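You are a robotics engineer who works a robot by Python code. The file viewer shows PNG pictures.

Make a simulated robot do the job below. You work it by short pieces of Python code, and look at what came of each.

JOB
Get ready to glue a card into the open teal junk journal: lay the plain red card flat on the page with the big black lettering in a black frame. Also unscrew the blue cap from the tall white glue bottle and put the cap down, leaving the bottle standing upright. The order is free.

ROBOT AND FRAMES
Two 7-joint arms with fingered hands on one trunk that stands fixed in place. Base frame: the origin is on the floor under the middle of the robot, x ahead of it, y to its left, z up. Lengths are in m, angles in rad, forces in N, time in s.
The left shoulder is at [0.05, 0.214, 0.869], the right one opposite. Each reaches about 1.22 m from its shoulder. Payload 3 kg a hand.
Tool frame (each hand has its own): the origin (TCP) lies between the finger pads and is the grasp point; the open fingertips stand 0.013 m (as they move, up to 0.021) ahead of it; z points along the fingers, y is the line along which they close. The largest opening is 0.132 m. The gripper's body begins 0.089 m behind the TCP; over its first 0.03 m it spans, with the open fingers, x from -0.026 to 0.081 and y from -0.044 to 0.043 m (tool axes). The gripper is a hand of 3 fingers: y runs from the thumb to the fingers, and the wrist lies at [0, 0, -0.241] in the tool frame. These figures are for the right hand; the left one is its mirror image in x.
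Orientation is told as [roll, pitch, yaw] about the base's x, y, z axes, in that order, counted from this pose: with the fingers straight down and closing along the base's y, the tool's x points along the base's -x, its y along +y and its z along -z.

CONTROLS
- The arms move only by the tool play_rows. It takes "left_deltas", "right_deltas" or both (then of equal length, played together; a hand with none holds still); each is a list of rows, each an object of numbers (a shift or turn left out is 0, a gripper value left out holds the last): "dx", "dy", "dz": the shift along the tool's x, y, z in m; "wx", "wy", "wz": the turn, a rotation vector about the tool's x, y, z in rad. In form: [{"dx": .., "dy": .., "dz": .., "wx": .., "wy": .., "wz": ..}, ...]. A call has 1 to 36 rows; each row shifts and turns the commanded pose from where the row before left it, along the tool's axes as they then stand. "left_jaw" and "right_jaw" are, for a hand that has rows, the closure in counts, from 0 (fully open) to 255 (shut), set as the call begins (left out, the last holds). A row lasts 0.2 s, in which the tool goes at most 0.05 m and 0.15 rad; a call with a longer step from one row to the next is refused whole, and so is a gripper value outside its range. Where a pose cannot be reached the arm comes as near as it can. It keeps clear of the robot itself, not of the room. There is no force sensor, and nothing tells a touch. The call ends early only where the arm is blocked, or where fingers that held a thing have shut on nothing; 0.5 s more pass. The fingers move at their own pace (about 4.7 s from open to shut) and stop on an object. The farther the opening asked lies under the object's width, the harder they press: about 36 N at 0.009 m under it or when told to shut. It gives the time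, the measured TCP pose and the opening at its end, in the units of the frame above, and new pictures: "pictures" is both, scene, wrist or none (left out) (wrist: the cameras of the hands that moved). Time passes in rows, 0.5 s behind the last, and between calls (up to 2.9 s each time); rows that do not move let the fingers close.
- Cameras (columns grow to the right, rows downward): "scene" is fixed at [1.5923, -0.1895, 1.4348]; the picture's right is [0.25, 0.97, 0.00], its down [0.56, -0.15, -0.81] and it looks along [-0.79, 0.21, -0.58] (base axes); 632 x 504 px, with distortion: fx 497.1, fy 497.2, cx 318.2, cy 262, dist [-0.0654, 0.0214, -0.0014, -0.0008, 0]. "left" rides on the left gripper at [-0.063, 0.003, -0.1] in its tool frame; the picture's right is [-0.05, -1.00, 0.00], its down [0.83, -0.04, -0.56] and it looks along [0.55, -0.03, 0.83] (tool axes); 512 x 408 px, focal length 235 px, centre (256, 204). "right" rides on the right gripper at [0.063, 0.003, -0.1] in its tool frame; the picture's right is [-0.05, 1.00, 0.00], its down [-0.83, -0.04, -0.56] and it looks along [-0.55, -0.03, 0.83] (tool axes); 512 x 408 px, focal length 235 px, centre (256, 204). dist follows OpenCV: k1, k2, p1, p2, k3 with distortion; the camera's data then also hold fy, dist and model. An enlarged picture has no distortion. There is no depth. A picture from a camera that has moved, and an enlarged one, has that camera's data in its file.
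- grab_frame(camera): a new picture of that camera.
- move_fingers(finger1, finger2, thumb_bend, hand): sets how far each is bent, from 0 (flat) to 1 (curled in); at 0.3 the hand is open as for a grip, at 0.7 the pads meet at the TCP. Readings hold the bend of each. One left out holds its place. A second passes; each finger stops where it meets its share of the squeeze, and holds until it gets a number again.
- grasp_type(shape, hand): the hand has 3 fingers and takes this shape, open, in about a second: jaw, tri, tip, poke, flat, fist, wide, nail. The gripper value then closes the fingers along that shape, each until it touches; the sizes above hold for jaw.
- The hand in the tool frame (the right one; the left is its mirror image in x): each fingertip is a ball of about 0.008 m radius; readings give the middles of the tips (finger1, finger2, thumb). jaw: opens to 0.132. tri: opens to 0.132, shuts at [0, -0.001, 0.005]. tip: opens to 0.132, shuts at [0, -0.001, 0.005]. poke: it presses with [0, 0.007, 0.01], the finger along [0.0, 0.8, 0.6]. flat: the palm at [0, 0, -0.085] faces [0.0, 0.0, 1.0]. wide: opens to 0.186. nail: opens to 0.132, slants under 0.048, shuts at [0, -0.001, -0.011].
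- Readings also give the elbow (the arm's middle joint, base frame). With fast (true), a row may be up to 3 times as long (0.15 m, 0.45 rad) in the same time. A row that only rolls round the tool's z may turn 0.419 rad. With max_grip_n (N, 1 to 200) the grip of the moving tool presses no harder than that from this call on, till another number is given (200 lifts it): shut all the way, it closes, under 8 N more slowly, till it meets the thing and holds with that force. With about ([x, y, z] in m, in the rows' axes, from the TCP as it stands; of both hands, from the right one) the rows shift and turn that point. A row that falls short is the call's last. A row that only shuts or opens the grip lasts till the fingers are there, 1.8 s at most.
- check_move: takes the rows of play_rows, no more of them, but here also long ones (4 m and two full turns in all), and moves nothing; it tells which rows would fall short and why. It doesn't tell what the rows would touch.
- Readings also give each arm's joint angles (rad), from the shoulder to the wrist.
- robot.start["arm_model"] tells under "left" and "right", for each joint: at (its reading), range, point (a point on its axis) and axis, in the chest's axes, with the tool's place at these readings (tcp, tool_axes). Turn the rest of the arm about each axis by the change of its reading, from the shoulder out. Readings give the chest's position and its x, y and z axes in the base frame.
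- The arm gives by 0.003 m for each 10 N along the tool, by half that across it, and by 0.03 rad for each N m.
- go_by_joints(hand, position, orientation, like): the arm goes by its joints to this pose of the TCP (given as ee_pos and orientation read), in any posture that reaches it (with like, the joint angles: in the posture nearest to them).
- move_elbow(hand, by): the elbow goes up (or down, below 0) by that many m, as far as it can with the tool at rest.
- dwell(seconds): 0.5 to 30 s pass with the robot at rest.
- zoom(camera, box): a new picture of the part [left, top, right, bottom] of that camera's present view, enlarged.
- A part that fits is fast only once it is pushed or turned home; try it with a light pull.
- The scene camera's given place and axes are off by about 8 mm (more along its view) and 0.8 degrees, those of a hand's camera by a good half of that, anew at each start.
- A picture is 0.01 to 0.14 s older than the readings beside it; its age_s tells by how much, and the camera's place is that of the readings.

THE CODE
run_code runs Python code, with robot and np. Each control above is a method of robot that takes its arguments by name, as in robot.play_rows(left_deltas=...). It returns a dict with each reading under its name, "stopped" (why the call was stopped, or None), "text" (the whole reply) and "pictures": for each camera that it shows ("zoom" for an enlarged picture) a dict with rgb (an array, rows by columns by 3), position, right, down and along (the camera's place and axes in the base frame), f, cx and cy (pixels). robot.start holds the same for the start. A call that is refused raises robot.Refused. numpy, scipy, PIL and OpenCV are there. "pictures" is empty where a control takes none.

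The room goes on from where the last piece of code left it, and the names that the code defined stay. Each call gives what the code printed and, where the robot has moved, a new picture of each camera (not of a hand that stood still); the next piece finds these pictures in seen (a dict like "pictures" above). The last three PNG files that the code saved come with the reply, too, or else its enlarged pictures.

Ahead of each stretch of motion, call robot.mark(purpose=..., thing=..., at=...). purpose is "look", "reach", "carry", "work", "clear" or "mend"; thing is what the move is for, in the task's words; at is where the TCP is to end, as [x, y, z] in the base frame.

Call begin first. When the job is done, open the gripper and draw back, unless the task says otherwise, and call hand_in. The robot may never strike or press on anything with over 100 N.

Request:
begin()

```text
The code runs in /workdir/runs/start0.
time_s: 0.0
left_ee_pos: [0.5525, 0.3036, 1.1311]
left_orientation: [0.0, -0.002, 0.181]
left_gripper_width: 0.1317
left_shape: jaw
left_bend: [0.3, 0.3, 0.3]
left_fingertips: [[-0.0122, 0.0741, 0.005], [0.0123, 0.0739, 0.0043], [-0.0001, -0.0752, 0.0038]]
left_joint angles: [0.108, 0.099, 0.044, 0.295, -0.084, 0.553, 1.611]
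left_elbow: [0.3078, 0.2672, 1.4598]
right_ee_pos: [0.6061, -0.1735, 1.0694]
right_orientation: [0.001, 0.0, 0.182]
right_gripper_width: 0.1317
right_shape: jaw
right_bend: [0.3, 0.3, 0.3]
right_fingertips: [[0.0122, 0.0731, 0.0049], [-0.0118, 0.0743, 0.0045], [-0.0002, -0.0748, 0.004]]
right_joint angles: [-0.274, 0.138, 0.145, 0.291, -0.264, 0.517, -1.59]
right_elbow: [0.3655, -0.2141, 1.4224]
chest position: [-0.0002, -0.0007, 0.9543]
chest axes: [[1.0, 0.0, 0.0], [0.0, 1.0, 0.0], [0.0, 0.0, 1.0]]
at 0 s; pictures: scene, right, left
```

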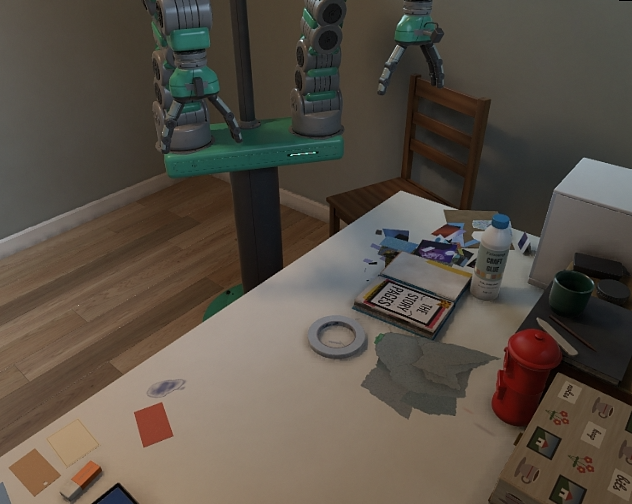

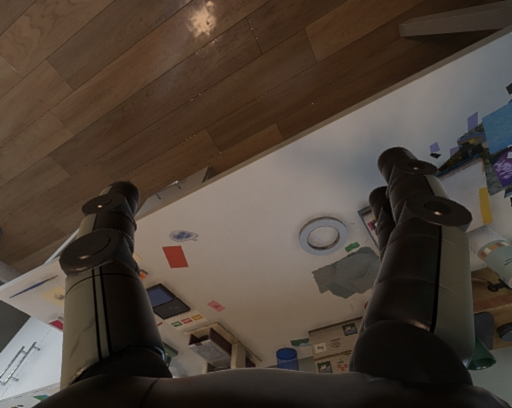

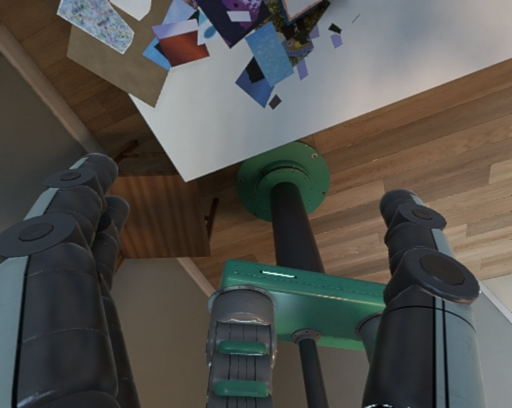

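```python
from PIL import Image
import json
print(robot.start.keys())
print(robot.start['arm_model'])
for k,v in robot.start['pictures'].items():
    print(k,{a:b for a,b in v.items() if a!='rgb'})
z1=robot.zoom(camera='scene',box=[340,190,540,350])
z2=robot.zoom(camera='scene',box=[90,360,220,470])
z3=robot.zoom(camera='scene',box=[440,200,560,310])
for z in (z1,z2,z3):
    v=z['pictures']['zoom']; print({a:b for a,b in v.items() if a!='rgb'}, v['rgb'].shape)
```

```text
dict_keys(['stopped', 'text', 'time_s', 'left_ee_pos', 'left_orientation', 'left_gripper_width', 'left_shape', 'left_bend', 'left_fingertips', 'left_joint angles', 'left_elbow', 'right_ee_pos', 'right_orientation', 'right_gripper_width', 'right_shape', 'right_bend', 'right_fingertips', 'right_joint angles', 'right_elbow', 'chest position', 'chest axes', 'pictures', 'arm_model'])
{'left': {'at': [0.10821, 0.10036, 0.04398, 0.29426, -0.0843, 0.55397, 1.61042], 'range': [[-2.46091, 2.46091], [-0.41888, 0.64577], [-0.62832, 0.62832], [-0.29671, 0.64577], [-2.86234, 2.86234], [-0.68068, 0.68068], [-3.00197, 3.00197]], 'point': [[0.05, 0.2137, -0.085], [0.0726, 0.2162, 0.1496], [0.1168, 0.2244, 0.2943], [0.3069, 0.2679, 0.5047], [0.3816, 0.2786, 0.5116], [0.5527, 0.303, 0.4194], [0.5527, 0.303, 0.3594]], 'axis': [[0.0, 0.0, 1.0], [-0.3239, 2.9825, 0.0], [-1.8989, -0.2062, 0.5928], [-0.5337, 3.95, -0.3353], [-0.9858, -0.1409, -0.0913], [-0.4246, 2.9698, 0.0002], [-0.0002, -0.0001, 1.0]], 'slides': [False, False, False, False, False, False, False], 'tcp': [0.5527, 0.3031, 0.178], 'tool_axes': [[-0.9835, -0.1807, -0.0002], [-0.1807, 0.9835, 0.0001], [0.0002, 0.0001, -1.0]]}, 'right': {'at': [-0.27454, 0.13823, 0.14434, 0.29077, -0.26354, 0.51609, -1.59087], 'range': [[-2.46091, 2.46091], [-0.41888, 0.64577], [-0.62832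, 0.62832], [-0.29671, 0.64577], [-2.86234, 2.86234], [-0.68068, 0.68068], [-3.00197, 3.00197]], 'point': [[0.05, -0.2138, -0.085], [0.08, -0.2053, 0.1479], [0.1414, -0.1993, 0.2859], [0.3653, -0.2133, 0.4653], [0.44, -0.2011, 0.4636], [0.6057, -0.1741, 0.3574], [0.6057, -0.1741, 0.2974]], 'axis': [[0.0, 0.0, -1.0], [-0.8132, 2.8877, 0.0], [1.7618, 0.4961, -0.8062], [-0.5975, 3.8153, 1.0422], [0.9867, 0.1607, -0.0225], [-0.4822, 2.961, 0.0003], [-0.0001, 0.0001, -1.0]], 'slides': [False, False, False, False, False, False, False], 'tcp': [0.6056, -0.1741, 0.116], 'tool_axes': [[-0.9836, -0.1805, 0.0001], [-0.1805, 0.9836, 0.0001], [-0.0001, 0.0001, -1.0]]}}
scene {'position': array([ 1.5923, -0.1895,  1.4348]), 'right': array([0.2543, 0.9671, 0.    ]), 'down': array([ 0.5617, -0.1477, -0.8141]), 'along': array([-0.7873,  0.207 , -0.5808]), 'f': 497.1, 'cx': 318.2, 'cy': 262.0, 'fy': 497.2, 'dist': array([-0.0654,  0.0214, -0.0014, -0.0008,  0.    ]), 'model': 'radial', 'age_s': 0.056}
right {'position': array([ 0.544 , -0.1815,  1.172 ]), 'right': array([-1.298e-01,  9.915e-01,  1.000e-04]), 'down': array([0.8251, 0.1079, 0.5546]), 'along': array([ 0.5498,  0.0721, -0.8322]), 'f': 235.0, 'cx': 256.0, 'cy': 204.0, 'age_s': 0.043}
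left {'position': array([0.6131, 0.3176, 1.2321]), 'right': array([ 2.317e-01, -9.727e-01, -1.000e-04]), 'down': array([-0.809 , -0.1928,  0.5552]), 'along': array([-0.5402, -0.1286, -0.8316]), 'f': 235.0, 'cx': 256.0, 'cy': 204.0, 'age_s': 0.027}
{'position': array([ 1.5923, -0.1895,  1.4348]), 'right': array([0.2543, 0.9671, 0.    ]), 'down': array([ 0.5617, -0.1477, -0.8141]), 'along': array([-0.7873,  0.207 , -0.5808]), 'f': 1543.0, 'cx': -67.7, 'cy': 226.1, 'age_s': 0.056} (504, 632, 3)
{'position': array([ 1.5923, -0.1895,  1.4348]), 'right': array([0.2543, 0.9671, 0.    ]), 'down': array([ 0.5617, -0.1477, -0.8141]), 'along': array([-0.7873,  0.207 , -0.5808]), 'f': 2186.5, 'cx': 1046.5, 'cy': -433.6, 'age_s': 0.056} (504, 632, 3)
{'position': array([ 1.5923, -0.1895,  1.4348]), 'right': array([0.2543, 0.9671, 0.    ]), 'down': array([ 0.5617, -0.1477, -0.8141]), 'along': array([-0.7873,  0.207 , -0.5808]), 'f': 2243.4, 'cx': -515.2, 'cy': 283.4, 'age_s': 0.056} (504, 632, 3)
at 0 s; pictures: 002_zoom.png, 003_zoom.png, 004_zoom.png
```

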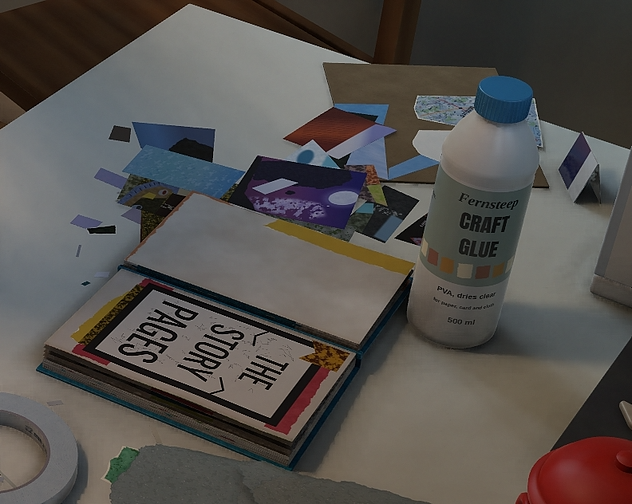

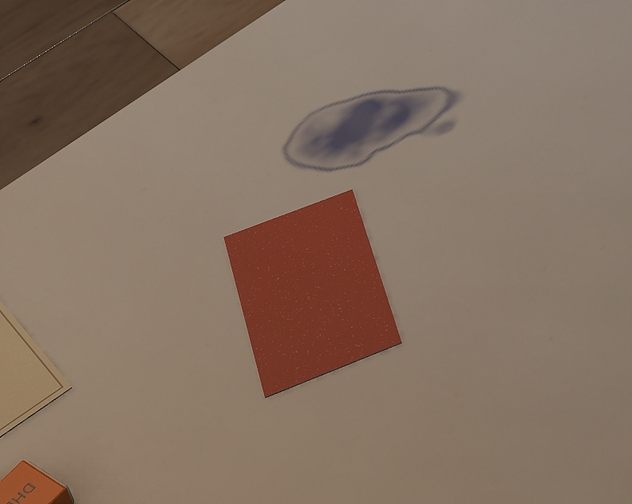

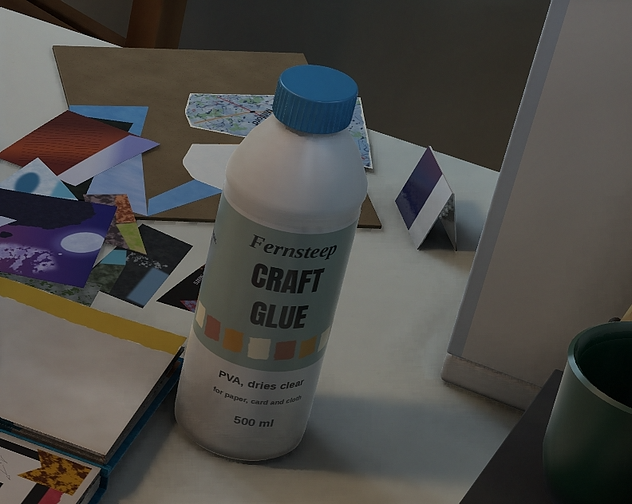

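```python
z4=robot.zoom(camera='right',box=[130,215,230,295])
z5=robot.zoom(camera='left',box=[100,0,360,204])
z6=robot.zoom(camera='right',box=[280,130,512,330])
for z in (z4,z5,z6):
    v=z['pictures']['zoom']; print({a:b for a,b in v.items() if a!='rgb'}, v['rgb'].shape)
```

```text
{'position': array([ 0.544 , -0.1815,  1.172 ]), 'right': array([-1.298e-01,  9.915e-01,  1.000e-04]), 'down': array([0.8251, 0.1079, 0.5546]), 'along': array([ 0.5498,  0.0721, -0.8322]), 'f': 1198.3, 'cx': 643.6, 'cy': -56.1, 'age_s': 0.043} (408, 512, 3)
{'position': array([0.6131, 0.3176, 1.2321]), 'right': array([ 2.317e-01, -9.727e-01, -1.000e-04]), 'down': array([-0.809 , -0.1928,  0.5552]), 'along': array([-0.5402, -0.1286, -0.8316]), 'f': 462.7, 'cx': 307.2, 'cy': 401.7, 'age_s': 0.027} (408, 512, 3)
{'position': array([ 0.544 , -0.1815,  1.172 ]), 'right': array([-1.298e-01,  9.915e-01,  1.000e-04]), 'down': array([0.8251, 0.1079, 0.5546]), 'along': array([ 0.5498,  0.0721, -0.8322]), 'f': 479.3, 'cx': -10.2, 'cy': 151.0, 'age_s': 0.043} (408, 512, 3)
at 0 s; pictures: 005_zoom.png, 006_zoom.png, 007_zoom.png
```

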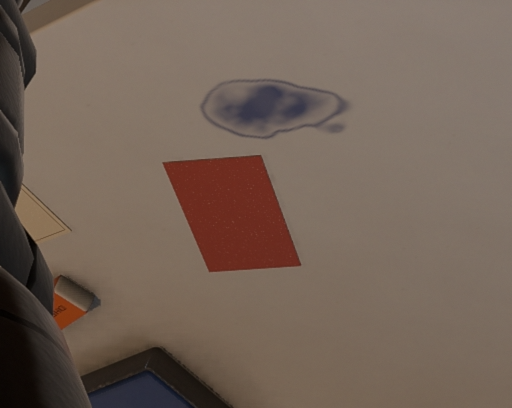

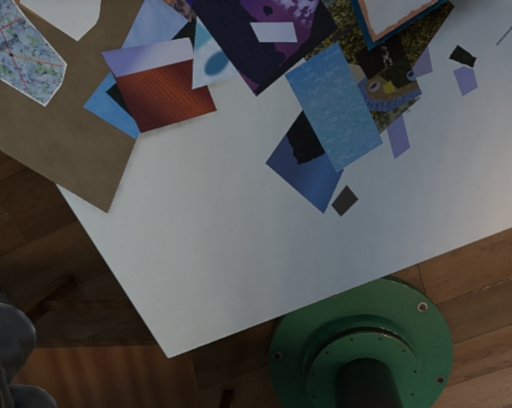

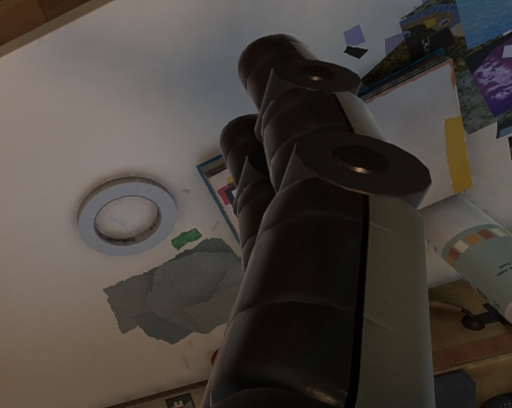

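```python
import cv2
np.set_printoptions(precision=4,suppress=True,linewidth=150)
def P(z): return z['pictures']['zoom'] if 'pictures' in z else z
def ray(c,u,v):
    c=P(c)
    if 'dist' in c and c['dist'] is not None:
        K=np.array([[c['f'],0,c['cx']],[0,c.get('fy',c['f']),c['cy']],[0,0,1]])
        x,y=cv2.undistortPoints(np.array([[[u,v]]],float),K,np.array(c['dist']))[0,0]
    else:
        x=(u-c['cx'])/c['f'];y=(v-c['cy'])/c['f']
    d=c['along']+x*c['right']+y*c['down']
    return np.array(c['position']),d/np.linalg.norm(d)
def tri(*obs):
    A=np.zeros((3,3));b=np.zeros(3);rs=[]
    for o in obs:
        p,d=ray(*o);M=np.eye(3)-np.outer(d,d);A+=M;b+=M@p;rs.append((p,M))
    x=np.linalg.solve(A,b)
    return x,[round(float(np.linalg.norm(M@(x-p))),4) for p,M in rs]
def onz(c,u,v,z):
    p,d=ray(c,u,v);return p+d*(z-p[2])/d[2]
def proj(c,X):
    c=P(c);d=np.array(X)-c['position'];z=d@c['along']
    x,y=d@c['right']/z,d@c['down']/z
    if 'dist' in c:
        k1,k2,p1,p2,k3=c['dist'];r2=x*x+y*y;s=1+k1*r2+k2*r2*r2
        x,y=x*s+2*p1*x*y+p2*(r2+2*x*x),y*s+p1*(r2+2*y*y)+2*p2*x*y
    return np.array([c['cx']+c['f']*x,c['cy']+c['f']*y])
cs=[(224,237),(353,190),(401.5,343),(265,397)]
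cr=[(163,162),(261.5,155),(301,265),(209,271.5)]
for a,b in zip(cs,cr): print(tri((z2,*a),(z4,*b)))
print('cream corner',tri((z2,72,388),(z4,72,231)))
print('table corner',tri((z1,190,4),(z5,169,357)))
print('kraft corner',tri((z1,322,62),(z5,108,213)))
print('blue corner',tri((z1,132,122),(z5,324,213)))
print('blue corner2',tri((z1,215,129),(z5,266,163)))
print('black scrap',tri((z1,102,230),(z5,462,56),(z6,355,51)))
print('black scrap',tri((z5,462,56),(z6,355,51)))
print('black scrap',tri((z1,102,230),(z6,355,51)))
print('black scrap',tri((z1,102,230),(z5,462,56)))
```

```text
(array([ 0.9928, -0.362 ,  0.7351]), [0.0021, 0.0021])
(array([ 0.9823, -0.3136,  0.7346]), [0.0019, 0.0019])
(array([ 1.0594, -0.2962,  0.7357]), [0.0017, 0.0017])
(array([ 1.07  , -0.3445,  0.7363]), [0.0021, 0.0021])
cream corner (array([ 1.0478, -0.4125,  0.736 ]), [0.0025, 0.0025])
table corner (array([0.2972, 0.4234, 0.7071]), [0.0014, 0.0014])
kraft corner (array([0.4613, 0.491 , 0.7204]), [0.0052, 0.0052])
blue corner (array([0.5152, 0.276 , 0.7197]), [0.0003, 0.0003])
blue corner2 (array([0.5467, 0.3424, 0.7208]), [0.0016, 0.0016])
black scrap (array([0.6723, 0.192 , 0.7289]), [0.0022, 0.002, 0.0027])
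black scrap (array([0.6718, 0.1927, 0.7314]), [0.0018, 0.0018])
black scrap (array([0.6739, 0.1912, 0.73  ]), [0.0021, 0.0021])
black scrap (array([0.6706, 0.1914, 0.7258]), [0.0003, 0.0003])
at 0 s; pictures: none, as the robot has not moved
```

```python
def save(z,name,gain=1.0,scale=1):
    a=P(z)['rgb'].astype(float)
    a=255*(np.clip(a*gain/255,0,1))**0.8
    im=Image.fromarray(a.astype(np.uint8))
    if scale!=1: im=im.resize((int(im.width*scale),int(im.height*scale)),Image.BICUBIC)
    im.save(name)
z7=robot.zoom(camera='scene',box=[120,395,190,451])
z8=robot.zoom(camera='scene',box=[145,70,255,160])
z9=robot.zoom(camera='scene',box=[360,10,470,100])
save(z7,'a.png',1.3,1.5);save(z8,'b.png',1.6,1.5);save(z9,'c.png',1.6,1.5)
```

```text
at 0 s; pictures: a.png, b.png, c.png
```

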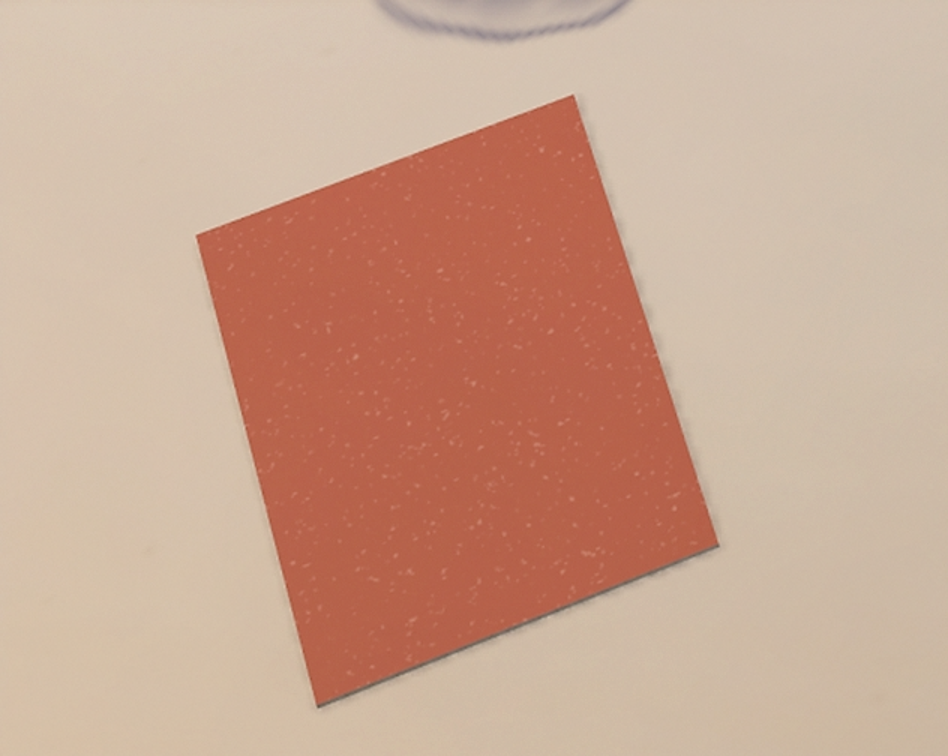

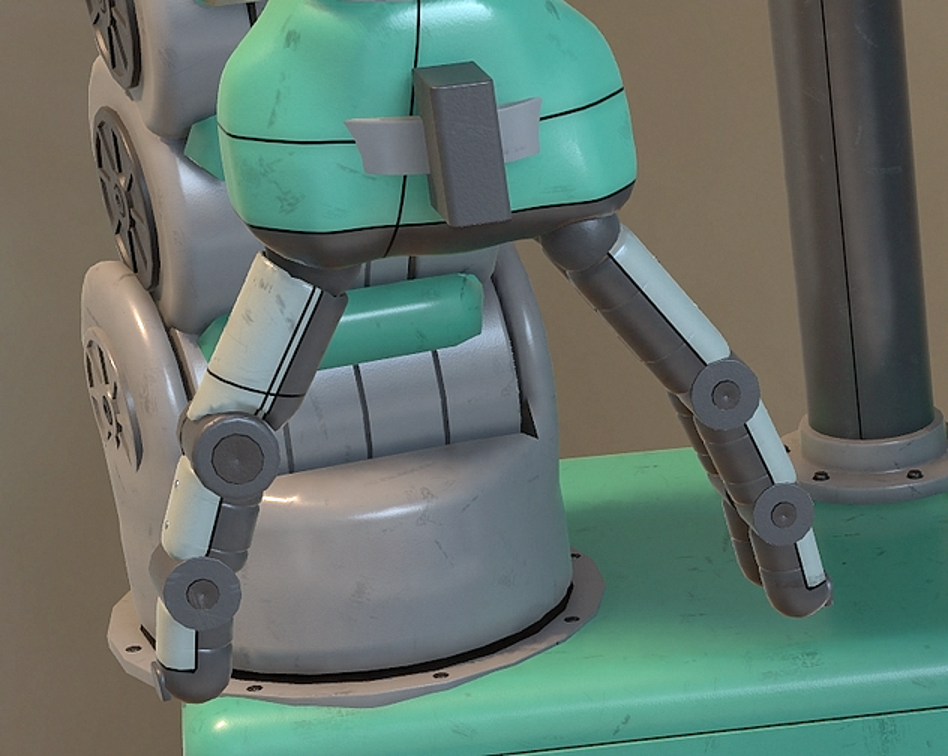

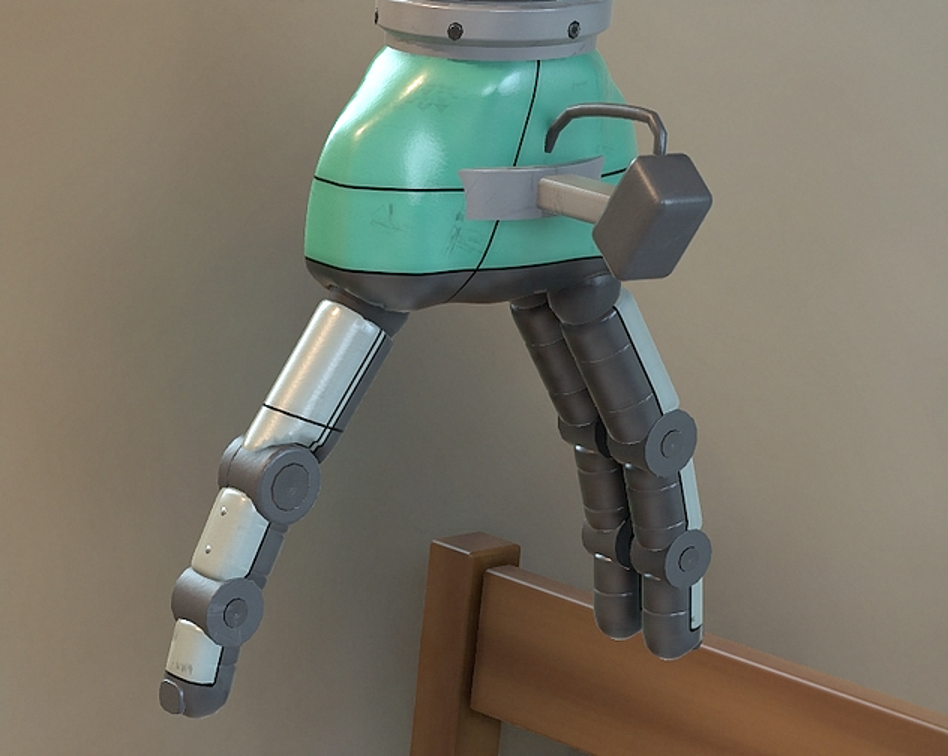

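```python
S0=robot.start['pictures']['scene'];R0=robot.start['pictures']['right'];L0=robot.start['pictures']['left']
z10=robot.zoom(camera='scene',box=[0,300,256,504])
z11=robot.zoom(camera='right',box=[110,130,330,305])
z12=robot.zoom(camera='scene',box=[400,140,632,360])
save(z10,'a.png',1.3,1.5);save(z11,'b.png',1.4,2);save(z12,'c.png',1.6,1.5)
```

```text
at 0 s; pictures: a.png, b.png, c.png
```

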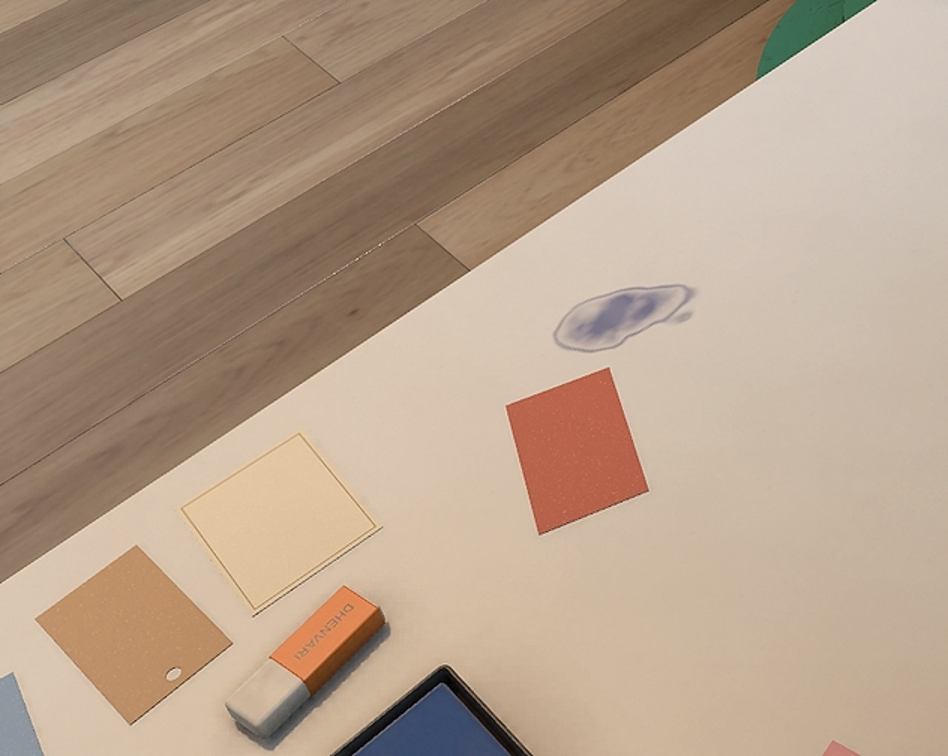

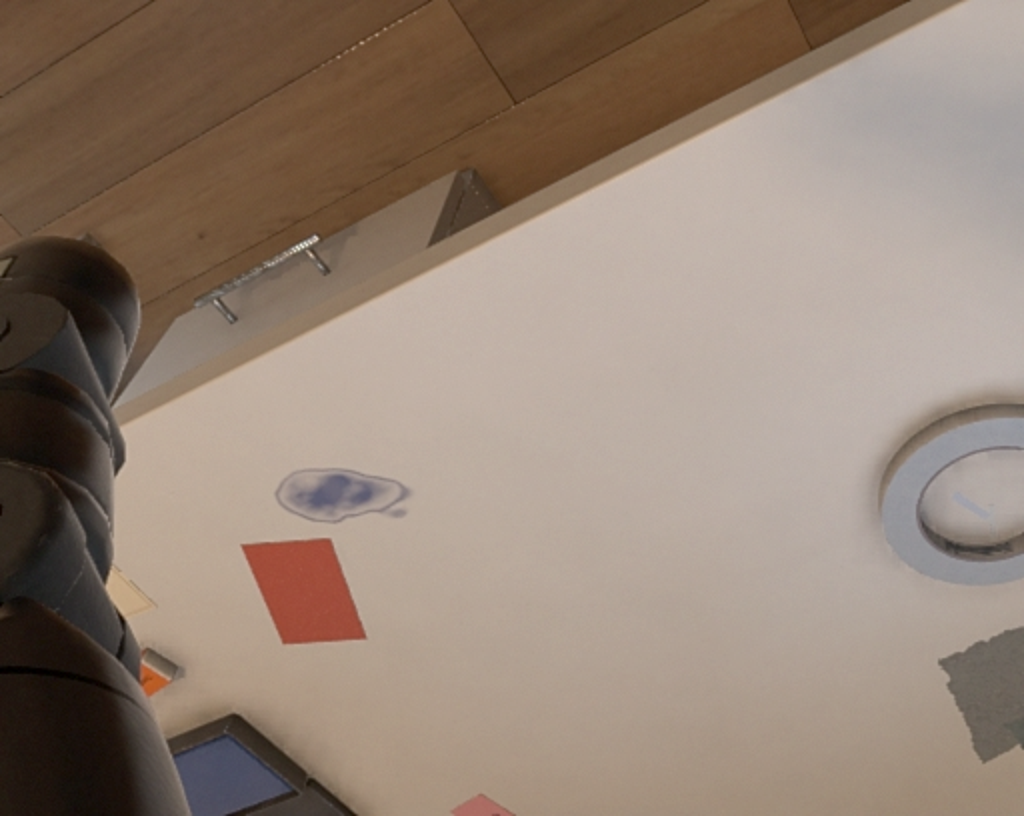

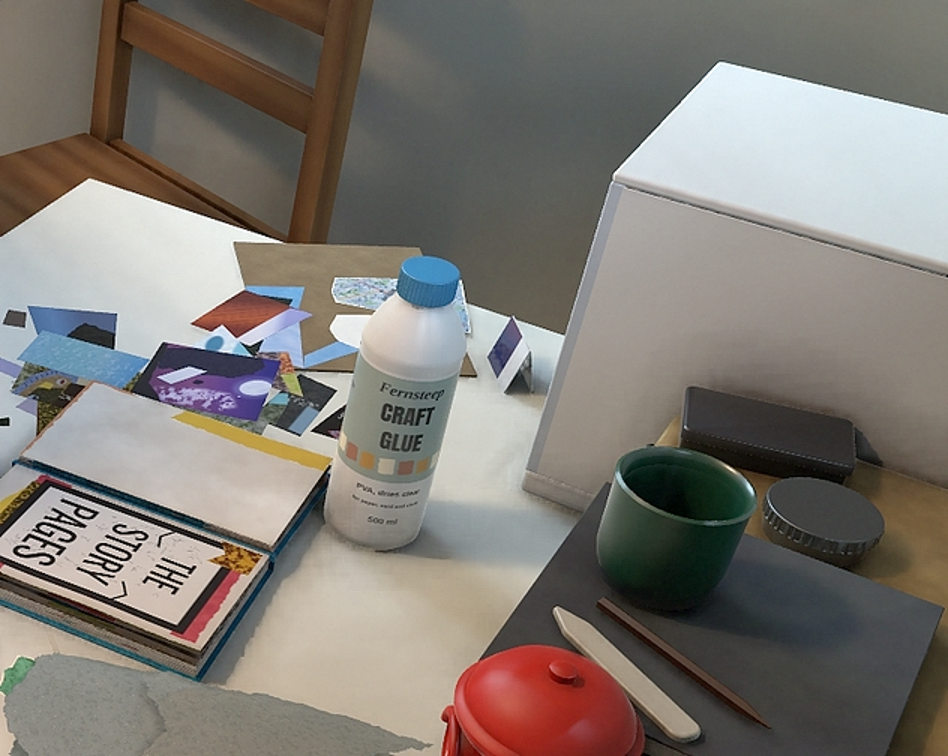

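```python
from scipy.spatial.transform import Rotation as Rot
from scipy.optimize import least_squares
RD=np.diag([-1.,1,-1])
def Rof(rpy): return Rot.from_euler('xyz',rpy).as_matrix()@RD
def rpyof(R): return Rot.from_matrix(R@RD).as_euler('xyz')
def pose(r,h): return np.array(r[h+'_ee_pos']),Rof(r[h+'_orientation'])
def tips(r,h):
    p,R=pose(r,h);return np.array([p+R@np.array(t) for t in r[h+'_fingertips']])
CAL={'scene':np.zeros(6),'right':np.zeros(6),'left':np.zeros(6)}
def fix(c,name,cal=None):
    c=dict(P(c));e=(cal or CAL)[name]
    A=np.array([c['right'],c['down'],c['along']]).T
    c['position']=c['position']+A@e[:3]
    A=A@Rot.from_rotvec(e[3:]).as_matrix()
    c['right'],c['down'],c['along']=A.T
    return c
st=robot.start
tr,tl=tips(st,'right'),tips(st,'left')
KNOWN=[('scene',z8,196/1.5,671/1.5,tr[2]),('scene',z8,797/1.5,586/1.5,tr[1]),
       ('scene',z9,196/1.5,688/1.5,tl[2]),('scene',z9,670/1.5,633/1.5,tl[0]),('scene',z9,619/1.5,614/1.5,tl[1])]
PTS=[]  # (height over table or None, obs)
for a,b in zip(cs,cr): PTS.append((0.0008,[('scene',z2,*a),('right',z4,*b)]))
PTS+= [(0.0008,[('scene',z2,72,388),('right',z4,72,231)]),
 (0,[('scene',z1,190,4),('left',z5,169,357)]),
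 (0.001,[('scene',z1,132,122),('left',z5,324,213)]),
 (0.001,[('scene',z1,215,129),('left',z5,266,163)]),
 (0,[('scene',z1,102,230),('left',z5,462,56),('right',z6,355,51)]),
 (0,[('scene',z1,120,133),('left',z5,345,201)]),
 (0,[('scene',z1,86,222),('left',z5,466,81),('right',z6,354,35)]),
 (0,[('scene',z10,834/1.5,740/1.5),('right',z11,481/2,794/2)]),
 (0,[('scene',z1,56,403),('right',z6,186,190.5)]),
]
def BA(verbose=True):
    names=['scene','right','left']
    x0=[*np.concatenate([CAL[n] for n in names]),0.73]
    for h,obs in PTS:
        X,_=tri(*[(fix(c,n),u,v) for n,c,u,v in obs]); x0+=list(X)
    def f(x):
        cal={n:x[6*i:6*i+6] for i,n in enumerate(names)};zt=x[18];r=[]
        r+=list(cal['scene']/np.array([.005,.005,.008,.009,.009,.009]))
        for n in names[1:]: r+=list(cal[n]/np.array([.003,.003,.004,.005,.005,.005]))
        for n,c,u,v,X in KNOWN:
            cc=fix(c,n,cal);d=np.linalg.norm(X-cc['position'])
            r+=list((proj(cc,X)-[u,v])/cc['f']*d/0.001)
        for i,(h,obs) in enumerate(PTS):
            X=x[19+3*i:22+3*i]
            if h is not None: r.append((X[2]-zt-h)/0.0004)
            for n,c,u,v in obs:
                cc=fix(c,n,cal);d=np.linalg.norm(X-cc['position'])
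                r+=list((proj(cc,X)-[u,v])/cc['f']*d/0.0007)
        for zz,s in ZT_OBS: r.append((zt-zz)/s)
        return np.array(r)
    s=least_squares(f,x0,x_scale=0.01)
    for i,n in enumerate(names): CAL[n]=s.x[6*i:6*i+6]
    cov=np.linalg.inv(s.jac.T@s.jac)
    if verbose: print('zt',s.x[18],'+-',cov[18,18]**.5,'rms',np.sqrt(np.mean(s.fun**2)),'max',np.abs(s.fun).max());print(CAL)
    return s.x[18],s.x[19:].reshape(-1,3),s
ZT_OBS=[]
ZT,XS,s=BA();print(XS);print(s.fun.round(1))
```

```text
zt 0.7399169417459286 +- 0.0019076311835405065 rms 0.5032873795109019 max 2.1050736740239127
{'scene': array([ 0.0009,  0.0018, -0.0148,  0.0127, -0.0004,  0.0076]), 'right': array([ 0.0004,  0.0013, -0.0084,  0.0042,  0.0014,  0.0045]), 'left': array([ 0.001 , -0.0004,  0.0014, -0.    ,  0.0024, -0.0013])}
[[ 0.9867 -0.3643  0.7407]
 [ 0.9762 -0.3155  0.7406]
 [ 1.0543 -0.2984  0.7406]
 [ 1.0649 -0.3471  0.7407]
 [ 1.0424 -0.4156  0.7407]
 [ 0.3185  0.4152  0.7399]
 [ 0.5198  0.2759  0.7408]
 [ 0.5503  0.341   0.7409]
 [ 0.6691  0.1935  0.7399]
 [ 0.535   0.2588  0.7401]
 [ 0.654   0.1838  0.7399]
 [ 1.1956 -0.2282  0.7402]
 [ 0.8548  0.0911  0.7399]]
[ 0.2  0.4 -1.9  1.4 -0.   0.8  0.1  0.4 -2.1  0.8  0.3  0.9  0.3 -0.1  0.3 -0.   0.5 -0.3 -0.7 -0.3  0.3  0.2  0.3 -0.1  0.2  0.6 -0.1 -0.7 -0.
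  0.2 -0.  -0.2  0.  -0.2  0.1 -0.2 -0.1  0.2 -0.3  0.1 -0.3 -0.2  0.3 -0.  -0.  -0.   0.   0.  -0.1 -0.  -0.1 -0.   0.1 -0.1  0.1 -0.2  0.1 -0.
 -0.2  0.4 -0.4  0.4  0.1 -0.2 -0.2 -0.4 -0.1 -0.2  0.   0.9  0.4  0.5  0.5  0.1  0.1  0.4  0.1  1.  -0.1  0.5  0.  -1.4 -0.2 -0.8 -0.8  0.1 -0.1
  0.7  0.2  0.5 -0.  -0.9 -0.1 -0.5  0.1  0.4  0.3]
at 0 s; pictures: none, as the robot has not moved
```

```python
def topdown(c,name,z,x0,x1,y0,y1,res=0.001,gain=1.4,grid=0.05,fn=None):
    cc=fix(c,name)
    xs=np.arange(x1,x0,-res);ys=np.arange(y1,y0,-res)
    Xg,Yg=np.meshgrid(xs,ys,indexing='ij')
    uv=proj(cc,np.stack([Xg,Yg,np.full_like(Xg,z)],-1))
    im=cv2.remap(np.ascontiguousarray(cc['rgb']),uv[0].astype(np.float32),uv[1].astype(np.float32),cv2.INTER_CUBIC)
    im=(255*np.clip(im*gain/255,0,1)**0.8).astype(np.uint8)
    if grid:
        for x in np.arange(np.ceil(x0/grid)*grid,x1,grid):
            r=int(round((x1-x)/res));cv2.line(im,(0,r),(im.shape[1],r),(0,255,255),1);cv2.putText(im,'%.2f'%x,(0,r-2),0,0.35,(255,255,0))
        for y in np.arange(np.ceil(y0/grid)*grid,y1,grid):
            k=int(round((y1-y)/res));cv2.line(im,(k,0),(k,im.shape[0]),(0,255,255),1);cv2.putText(im,'%.2f'%y,(k+1,10),0,0.35,(255,255,0))
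    if fn: Image.fromarray(im).save(fn)
    return im
topdown(S0,'scene',ZT,0.3,1.3,-0.6,0.7,grid=0.1,fn='a.png')
e1=onz(fix(z10,'scene'),0,582/1.5,ZT);e2=onz(fix(z10,'scene'),876/1.5,0,ZT)
print('edge',e1,e2,XS[5]);
print(onz(fix(z11,'right'),125/2,424/2,ZT),onz(fix(z11,'right'),965/2,0,ZT))
ed=(XS[5]-e1);ed[2]=0;ed/=np.linalg.norm(ed);en=np.array([ed[1],-ed[0],0]);print(ed,en,np.degrees(np.arctan2(en[1],en[0])))
print([(X-e1)@en for X in list(XS[:4])+[e2,onz(fix(z11,'right'),125/2,424/2,ZT),onz(fix(z11,'right'),965/2,0,ZT)]])
z13=robot.zoom(camera='scene',box=[345,250,470,350])
z14=robot.zoom(camera='right',box=[440,210,512,310])
save(z13,'b.png',1.7,2);save(z14,'c.png',1.7,2)
```

```text
edge [ 1.0265 -0.5772  0.7399] [ 0.7221 -0.1515  0.7399] [0.3185 0.4152 0.7399]
[ 0.9104 -0.4148  0.7399] [ 0.6503 -0.051   0.7399]
[-0.5808  0.8141  0.    ] [0.8141 0.5808 0.    ] 35.50588406695726
[np.float64(0.09131525506276315), np.float64(0.11106954231665545), np.float64(0.1845594144846096), np.float64(0.16495482170879175), np.float64(-0.0005379833687827616), np.float64(-0.0002008825359973672), np.float64(-0.0006209887376748293)]
at 0 s; pictures: a.png, b.png, c.png
```

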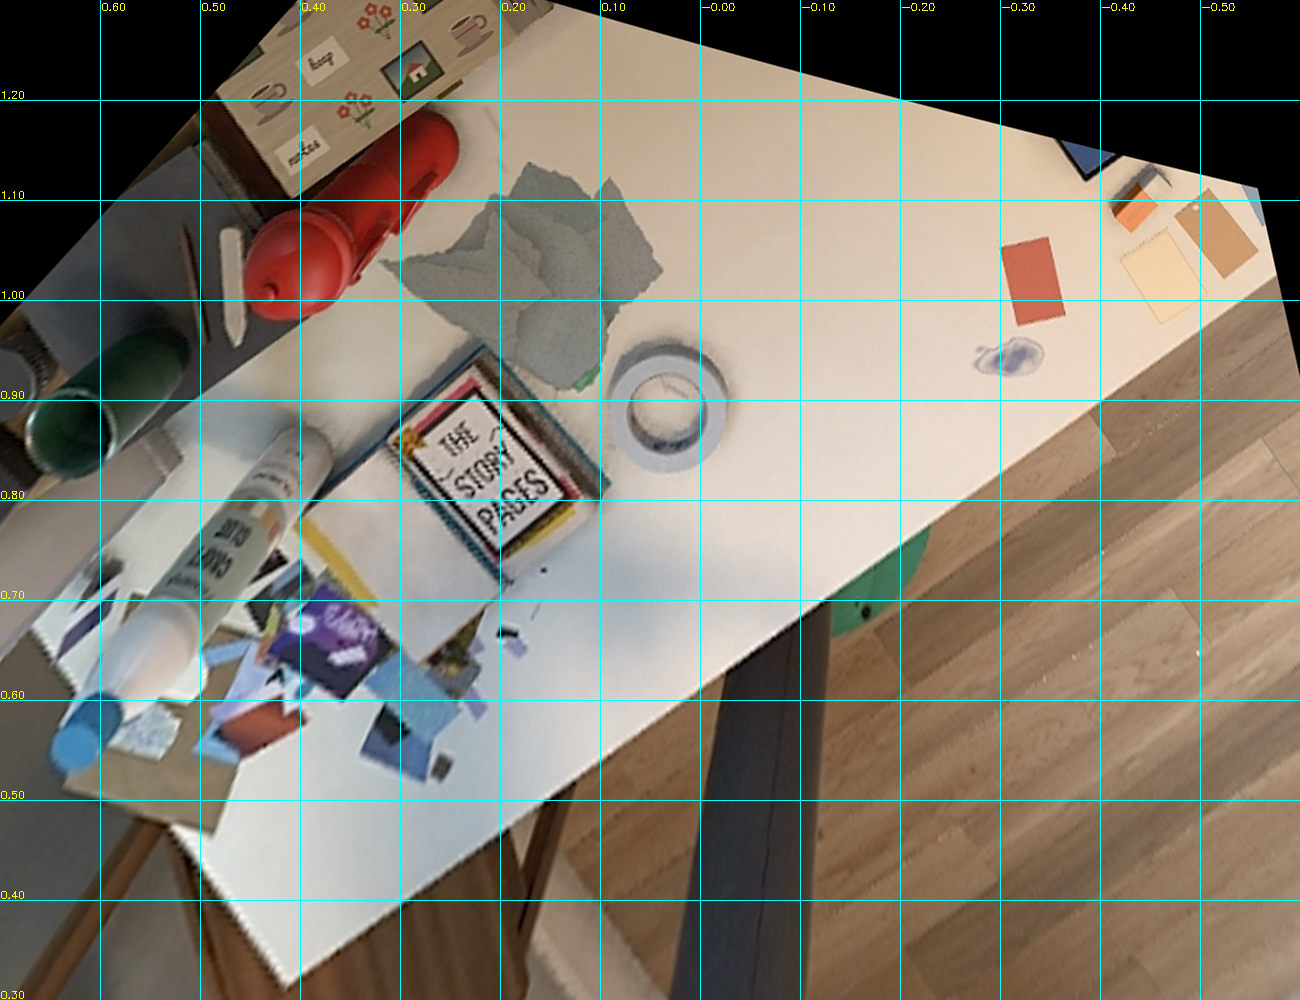

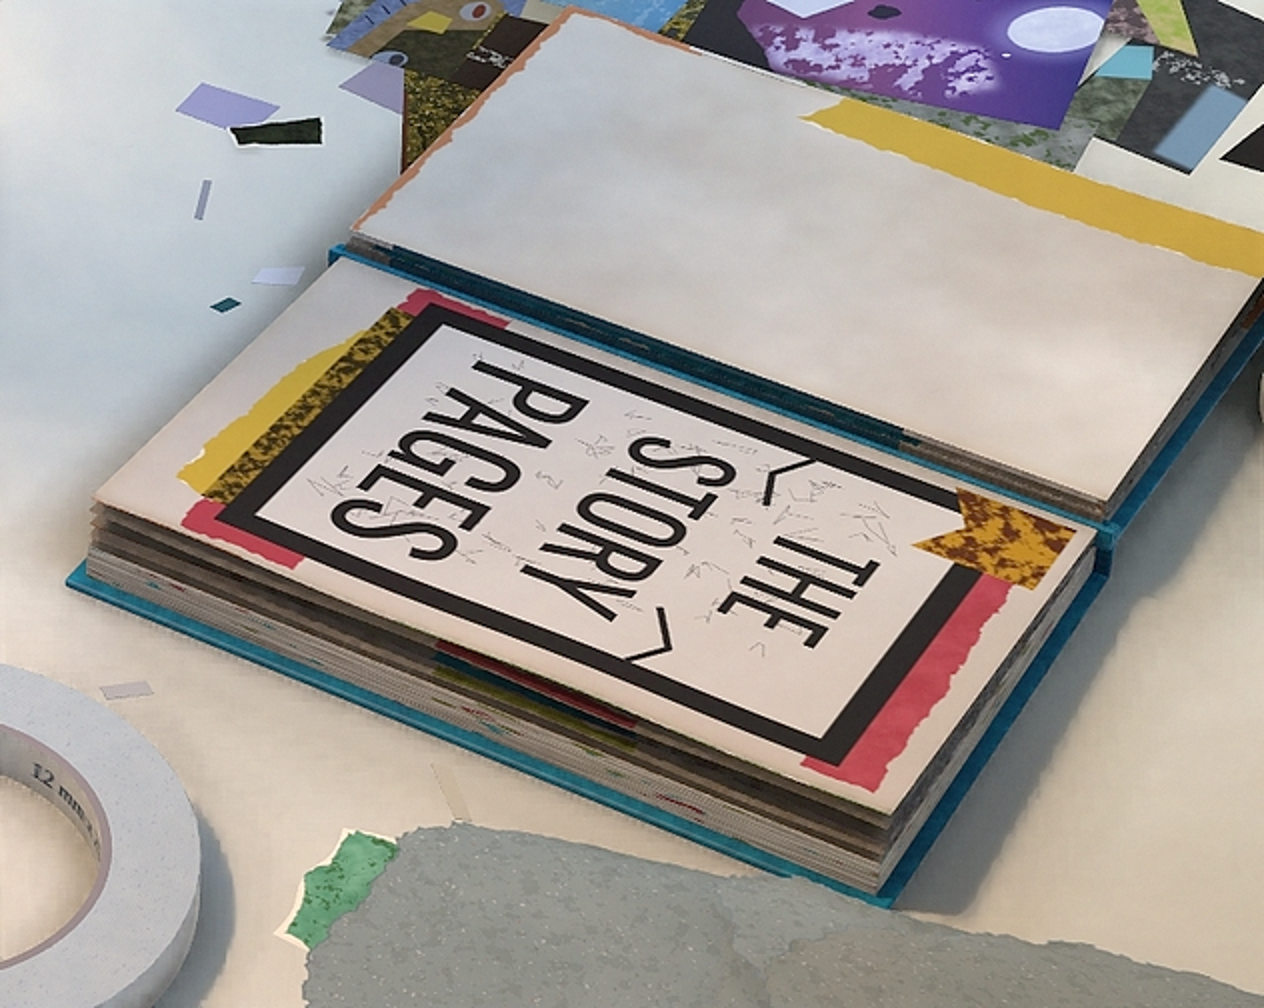

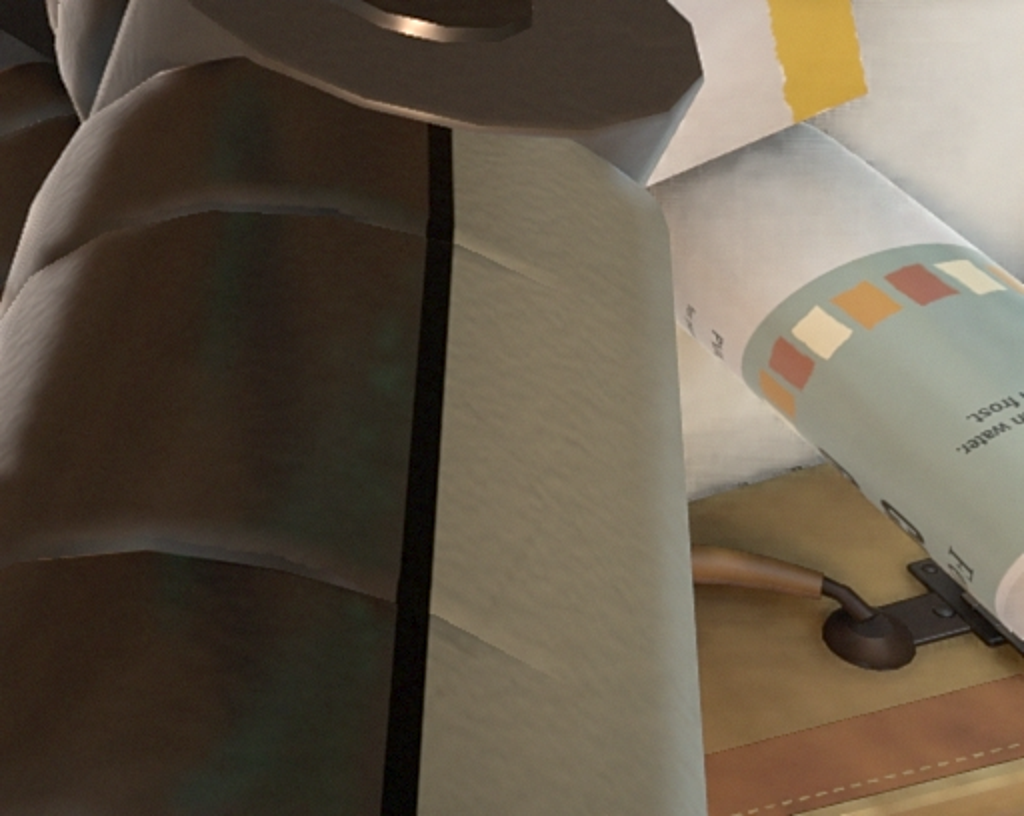

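```python
c13=fix(z13,'scene')
cov_=[onz(c13,66/2,587/2,ZT),onz(c13,890/2,910/2,ZT)];print('cover',cov_,np.linalg.norm(cov_[0]-cov_[1]))
pg=[(92,497),(893,814),(1097,529),(340,257)]
for h in (0.015,0.02,0.025):
    print(h,[onz(c13,u/2,v/2,ZT+h) for u,v in pg])
print('block bottom',onz(c13,86/2,574/2,ZT+.003),onz(c13,876/2,893/2,ZT+.003))
print('yellow corner',tri((fix(z1,'scene'),415,263),(fix(z14,'right'),867/2,95/2)))
# bottle silhouette
def sil_res(c,u,v,xy,r):
    p,d=ray(c,u,v);d2=d[:2]/np.linalg.norm(d[:2]);w=xy-p[:2]
    return abs(d2[0]*w[1]-d2[1]*w[0])-r
c3=fix(z3,'scene');c14=fix(z14,'right')
obs=[(c3,216,220),(c3,186,350),(c3,177,400),(c3,360,215),(c3,322,368),(c3,309,425),(c14,745/2,382/2),(c14,905/2,540/2),(c14,830/2,139/2),(c14,975/2,247/2)]
s=least_squares(lambda x:[sil_res(*o,x[:2],x[2]) for o in obs],[0.84,0.40,0.033]);print(s.x,s.fun)
BXY=s.x[:2];BR=s.x[2]
def on_axis(c,u,v,xy):
    p,d=ray(c,u,v);t=((xy-p[:2])@d[:2])/(d[:2]@d[:2]);return p+t*d
print('cap top centre',on_axis(c3,318,83,BXY),'L',on_axis(c3,278,80,BXY),'R',on_axis(c3,358,88,BXY))
print('cap bottom L/R',on_axis(c3,273,110,BXY),on_axis(c3,352,119,BXY))
print('shoulder',on_axis(c3,226,175,BXY),on_axis(c3,367,187,BXY))
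print('label top',on_axis(c3,221,195,BXY),'label bot',on_axis(c3,192,328,BXY))
c12=fix(z12,'scene')
b0=onz(c12,523/1.5,490/1.5,ZT);print('box corner',b0,on_axis(c12,613/1.5,178/1.5,b0[:2]),onz(c12,584/1.5,512/1.5,ZT))
zb=on_axis(c12,613/1.5,178/1.5,b0[:2])[2]
print(onz(c12,720/1.5,62/1.5,zb),onz(c12,947/1.5,273/1.5,zb))
print('tent',onz(c12,502/1.5,392/1.5,ZT),onz(c12,531/1.5,394/1.5,ZT))
AM=st['arm_model'];CH=np.array(st['chest position'])
def fk(h,q,allp=False):
    m=AM[h];R=np.eye(3);t=np.zeros(3);pts=[]
    for i in range(7):
        a=np.array(m['axis'][i]);p=np.array(m['point'][i])
        pts.append(R@p+t+CH)
        Ri=Rot.from_rotvec(a*(q[i]-m['at'][i])).as_matrix()
        t=t+R@(p-Ri@p);R=R@Ri
    p=R@np.array(m['tcp'])+t+CH;Rt=R@np.array(m['tool_axes']).T
    return (p,Rt,np.array(pts)) if allp else (p,Rt)
def ik(h,p,R,q0,w=0.002):
    lo,hi=np.array(AM[h]['range']).T;sc=np.linalg.norm(AM[h]['axis'],axis=1);q0=np.clip(q0,lo+1e-3,hi-1e-3)
    def f(q):
        pp,RR=fk(h,q);return np.r_[pp-p,0.3*Rot.from_matrix(RR@R.T).as_rotvec(),w*sc*(q-q0)]
    s=least_squares(f,q0,bounds=(lo,hi));return s.x,np.linalg.norm(s.fun[:3]),np.linalg.norm(s.fun[3:6])/0.3
CC=XS[:4].mean(0);print('card',CC)
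print(ik('right',CC+[0,0,0.012],Rof([0,0,0.216]),st['right_joint angles']))
```

```text
cover [array([0.8192, 0.0888, 0.7399]), array([0.9586, 0.2172, 0.7399])] 0.18949684569430889
0.015 [array([0.8087, 0.0977, 0.7549]), array([0.9473, 0.2212, 0.7549]), array([0.8767, 0.3034, 0.7549]), array([0.7401, 0.1812, 0.7549])]
0.02 [array([0.8145, 0.0956, 0.7599]), array([0.9521, 0.2182, 0.7599]), array([0.882 , 0.2998, 0.7599]), array([0.7464, 0.1785, 0.7599])]
0.025 [array([0.8203, 0.0935, 0.7649]), array([0.9569, 0.2152, 0.7649]), array([0.8873, 0.2962, 0.7649]), array([0.7527, 0.1757, 0.7649])]
block bottom [0.8196 0.0932 0.7429] [0.9562 0.2149 0.7429]
yellow corner (array([0.7964, 0.3936, 0.7589]), [0.0004, 0.0004])
[0.8479 0.3969 0.0314] [-0.0004  0.0006 -0.0002 -0.0007 -0.      0.0007 -0.0008  0.0007 -0.0003  0.0002]
cap top centre [0.8476 0.3966 0.936 ] L [0.8374 0.383  0.934 ] R [0.8583 0.4099 0.9372]
cap bottom L/R [0.8378 0.3835 0.9184] [0.8587 0.4104 0.9213]
shoulder [0.8297 0.372  0.8804] [0.8674 0.4205 0.8885]
label top [0.8295 0.3717 0.8692] label bot [0.8294 0.3715 0.7915]
box corner [0.8433 0.517  0.7399] [0.8422 0.5159 0.979 ] [0.8759 0.5422 0.7399]
[0.708  0.7016 0.979 ] [0.9919 0.6186 0.979 ]
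tent [0.7327 0.5743 0.7399] [0.7409 0.5937 0.7399]
card [ 1.0205 -0.3313  0.7407]
(array([ 0.0619,  0.4766,  0.0291, -0.0269, -0.0074,  0.4764, -1.9084]), np.float64(0.16886501882588176), np.float64(0.38946861581925635))
at 0 s; pictures: none, as the robot has not moved
```

```python
def row(p0,R0,p1,R1):
    d=R0.T@(np.array(p1)-p0);w=Rot.from_matrix(R0.T@R1).as_rotvec()
    return dict(zip(['dx','dy','dz','wx','wy','wz'],[float(v) for v in np.r_[d,w]]))
def Raz(az,el,roll=0):
    # fingers point along azimuth az, el below the horizontal (deg); roll about the fingers; roll 0: y horizontal to the left
    az,el,roll=np.radians([az,el,roll])
    z=np.array([np.cos(az)*np.cos(el),np.sin(az)*np.cos(el),-np.sin(el)]);y=np.array([-np.sin(az),np.cos(az),0]);x=np.cross(y,z)
    return np.array([x,y,z]).T@Rot.from_rotvec([0,0,roll]).as_matrix()
last=st
def chk(h,*poses):
    p,R=pose(last,h);rows=[]
    for p1,R1 in poses: rows.append(row(p,R,p1,R1));p,R=np.array(p1),R1
    return robot.check_move(**{h+'_deltas':rows})
for el in (90,70,55,45,35,25,15):
    R=Raz(0,el);p=CC+[0,0,0.012]
    r=chk('right',(p,R));print(el,r['text'],ik('right',p,R,st['right_joint angles']))
print(r.keys())
```

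```text
90 right hand would fall short: row 1 (row 1: joint 6 at its end (1 is at the shoulder); short by 0.235 m and 0.087 rad; no clear posture reaches the last pose from here)
right fingertips at the last pose, as now bent (base frame): [[1.008, -0.258, 0.748], [1.032, -0.258, 0.748], [1.02, -0.407, 0.749]] (array([ 0.0619,  0.4766,  0.0291, -0.0269, -0.0074,  0.4764, -1.6924]), np.float64(0.16886869529006202), np.float64(0.3894682732198538))
70 right hand would fall short: row 1 (row 1: the arm can't take that pose from this posture; short by 0.117 m and 0.087 rad; no clear posture reaches the last pose from here; it does with the tool turned by [0.0, -0.524, 0.0] rad about the base axes)
right fingertips at the last pose, as now bent (base frame): [[1.01, -0.258, 0.744], [1.033, -0.258, 0.753], [1.021, -0.407, 0.75]] (array([ 0.0703,  0.4886,  0.0332, -0.0268,  0.0364,  0.3961, -1.7059]), np.float64(0.1297480588692648), np.float64(0.2482986043825136))
55 every row is in reach
right fingertips at the last pose, as now bent (base frame): [[1.013, -0.258, 0.742], [1.033, -0.258, 0.756], [1.022, -0.407, 0.75]] (array([ 0.0775,  0.5014,  0.0367, -0.0266,  0.082 ,  0.3279, -1.7312]), np.float64(0.10428186703644686), np.float64(0.15590808150640378))
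45 every row is in reach
right fingertips at the last pose, as now bent (base frame): [[1.015, -0.258, 0.741], [1.032, -0.258, 0.758], [1.023, -0.407, 0.75]] (array([ 0.0833,  0.5123,  0.0392, -0.0264,  0.1253,  0.2775, -1.7616]), np.float64(0.0903148212254655), np.float64(0.10390577824476567))
35 every row is in reach
right fingertips at the last pose, as now bent (base frame): [[1.017, -0.258, 0.74], [1.031, -0.258, 0.76], [1.023, -0.407, 0.751]] (array([ 0.0912,  0.5251,  0.0414, -0.0263,  0.1878,  0.2234, -1.8115]), np.float64(0.0800231050432679), np.float64(0.06192598103786972))
25 every row is in reach
right fingertips at the last pose, as now bent (base frame): [[1.019, -0.258, 0.74], [1.03, -0.258, 0.762], [1.024, -0.407, 0.752]] (array([ 0.1049,  0.5401,  0.0399, -0.0275,  0.276 ,  0.168 , -1.8868]), np.float64(0.07474081596041762), np.float64(0.03972444930871909))
15 every row is in reach
right fingertips at the last pose, as now bent (base frame): [[1.022, -0.258, 0.74], [1.028, -0.258, 0.763], [1.024, -0.407, 0.752]] (array([ 0.1333,  0.5576,  0.0187, -0.0348,  0.3118,  0.1158, -1.9099]), np.float64(0.07501544442008862), np.float64(0.06788350832856295))
dict_keys(['stopped', 'text', 'every row is in reach', 'right fingertips at the last pose, as now bent (base frame)', 'pictures'])
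at 0 s; pictures: scene
```

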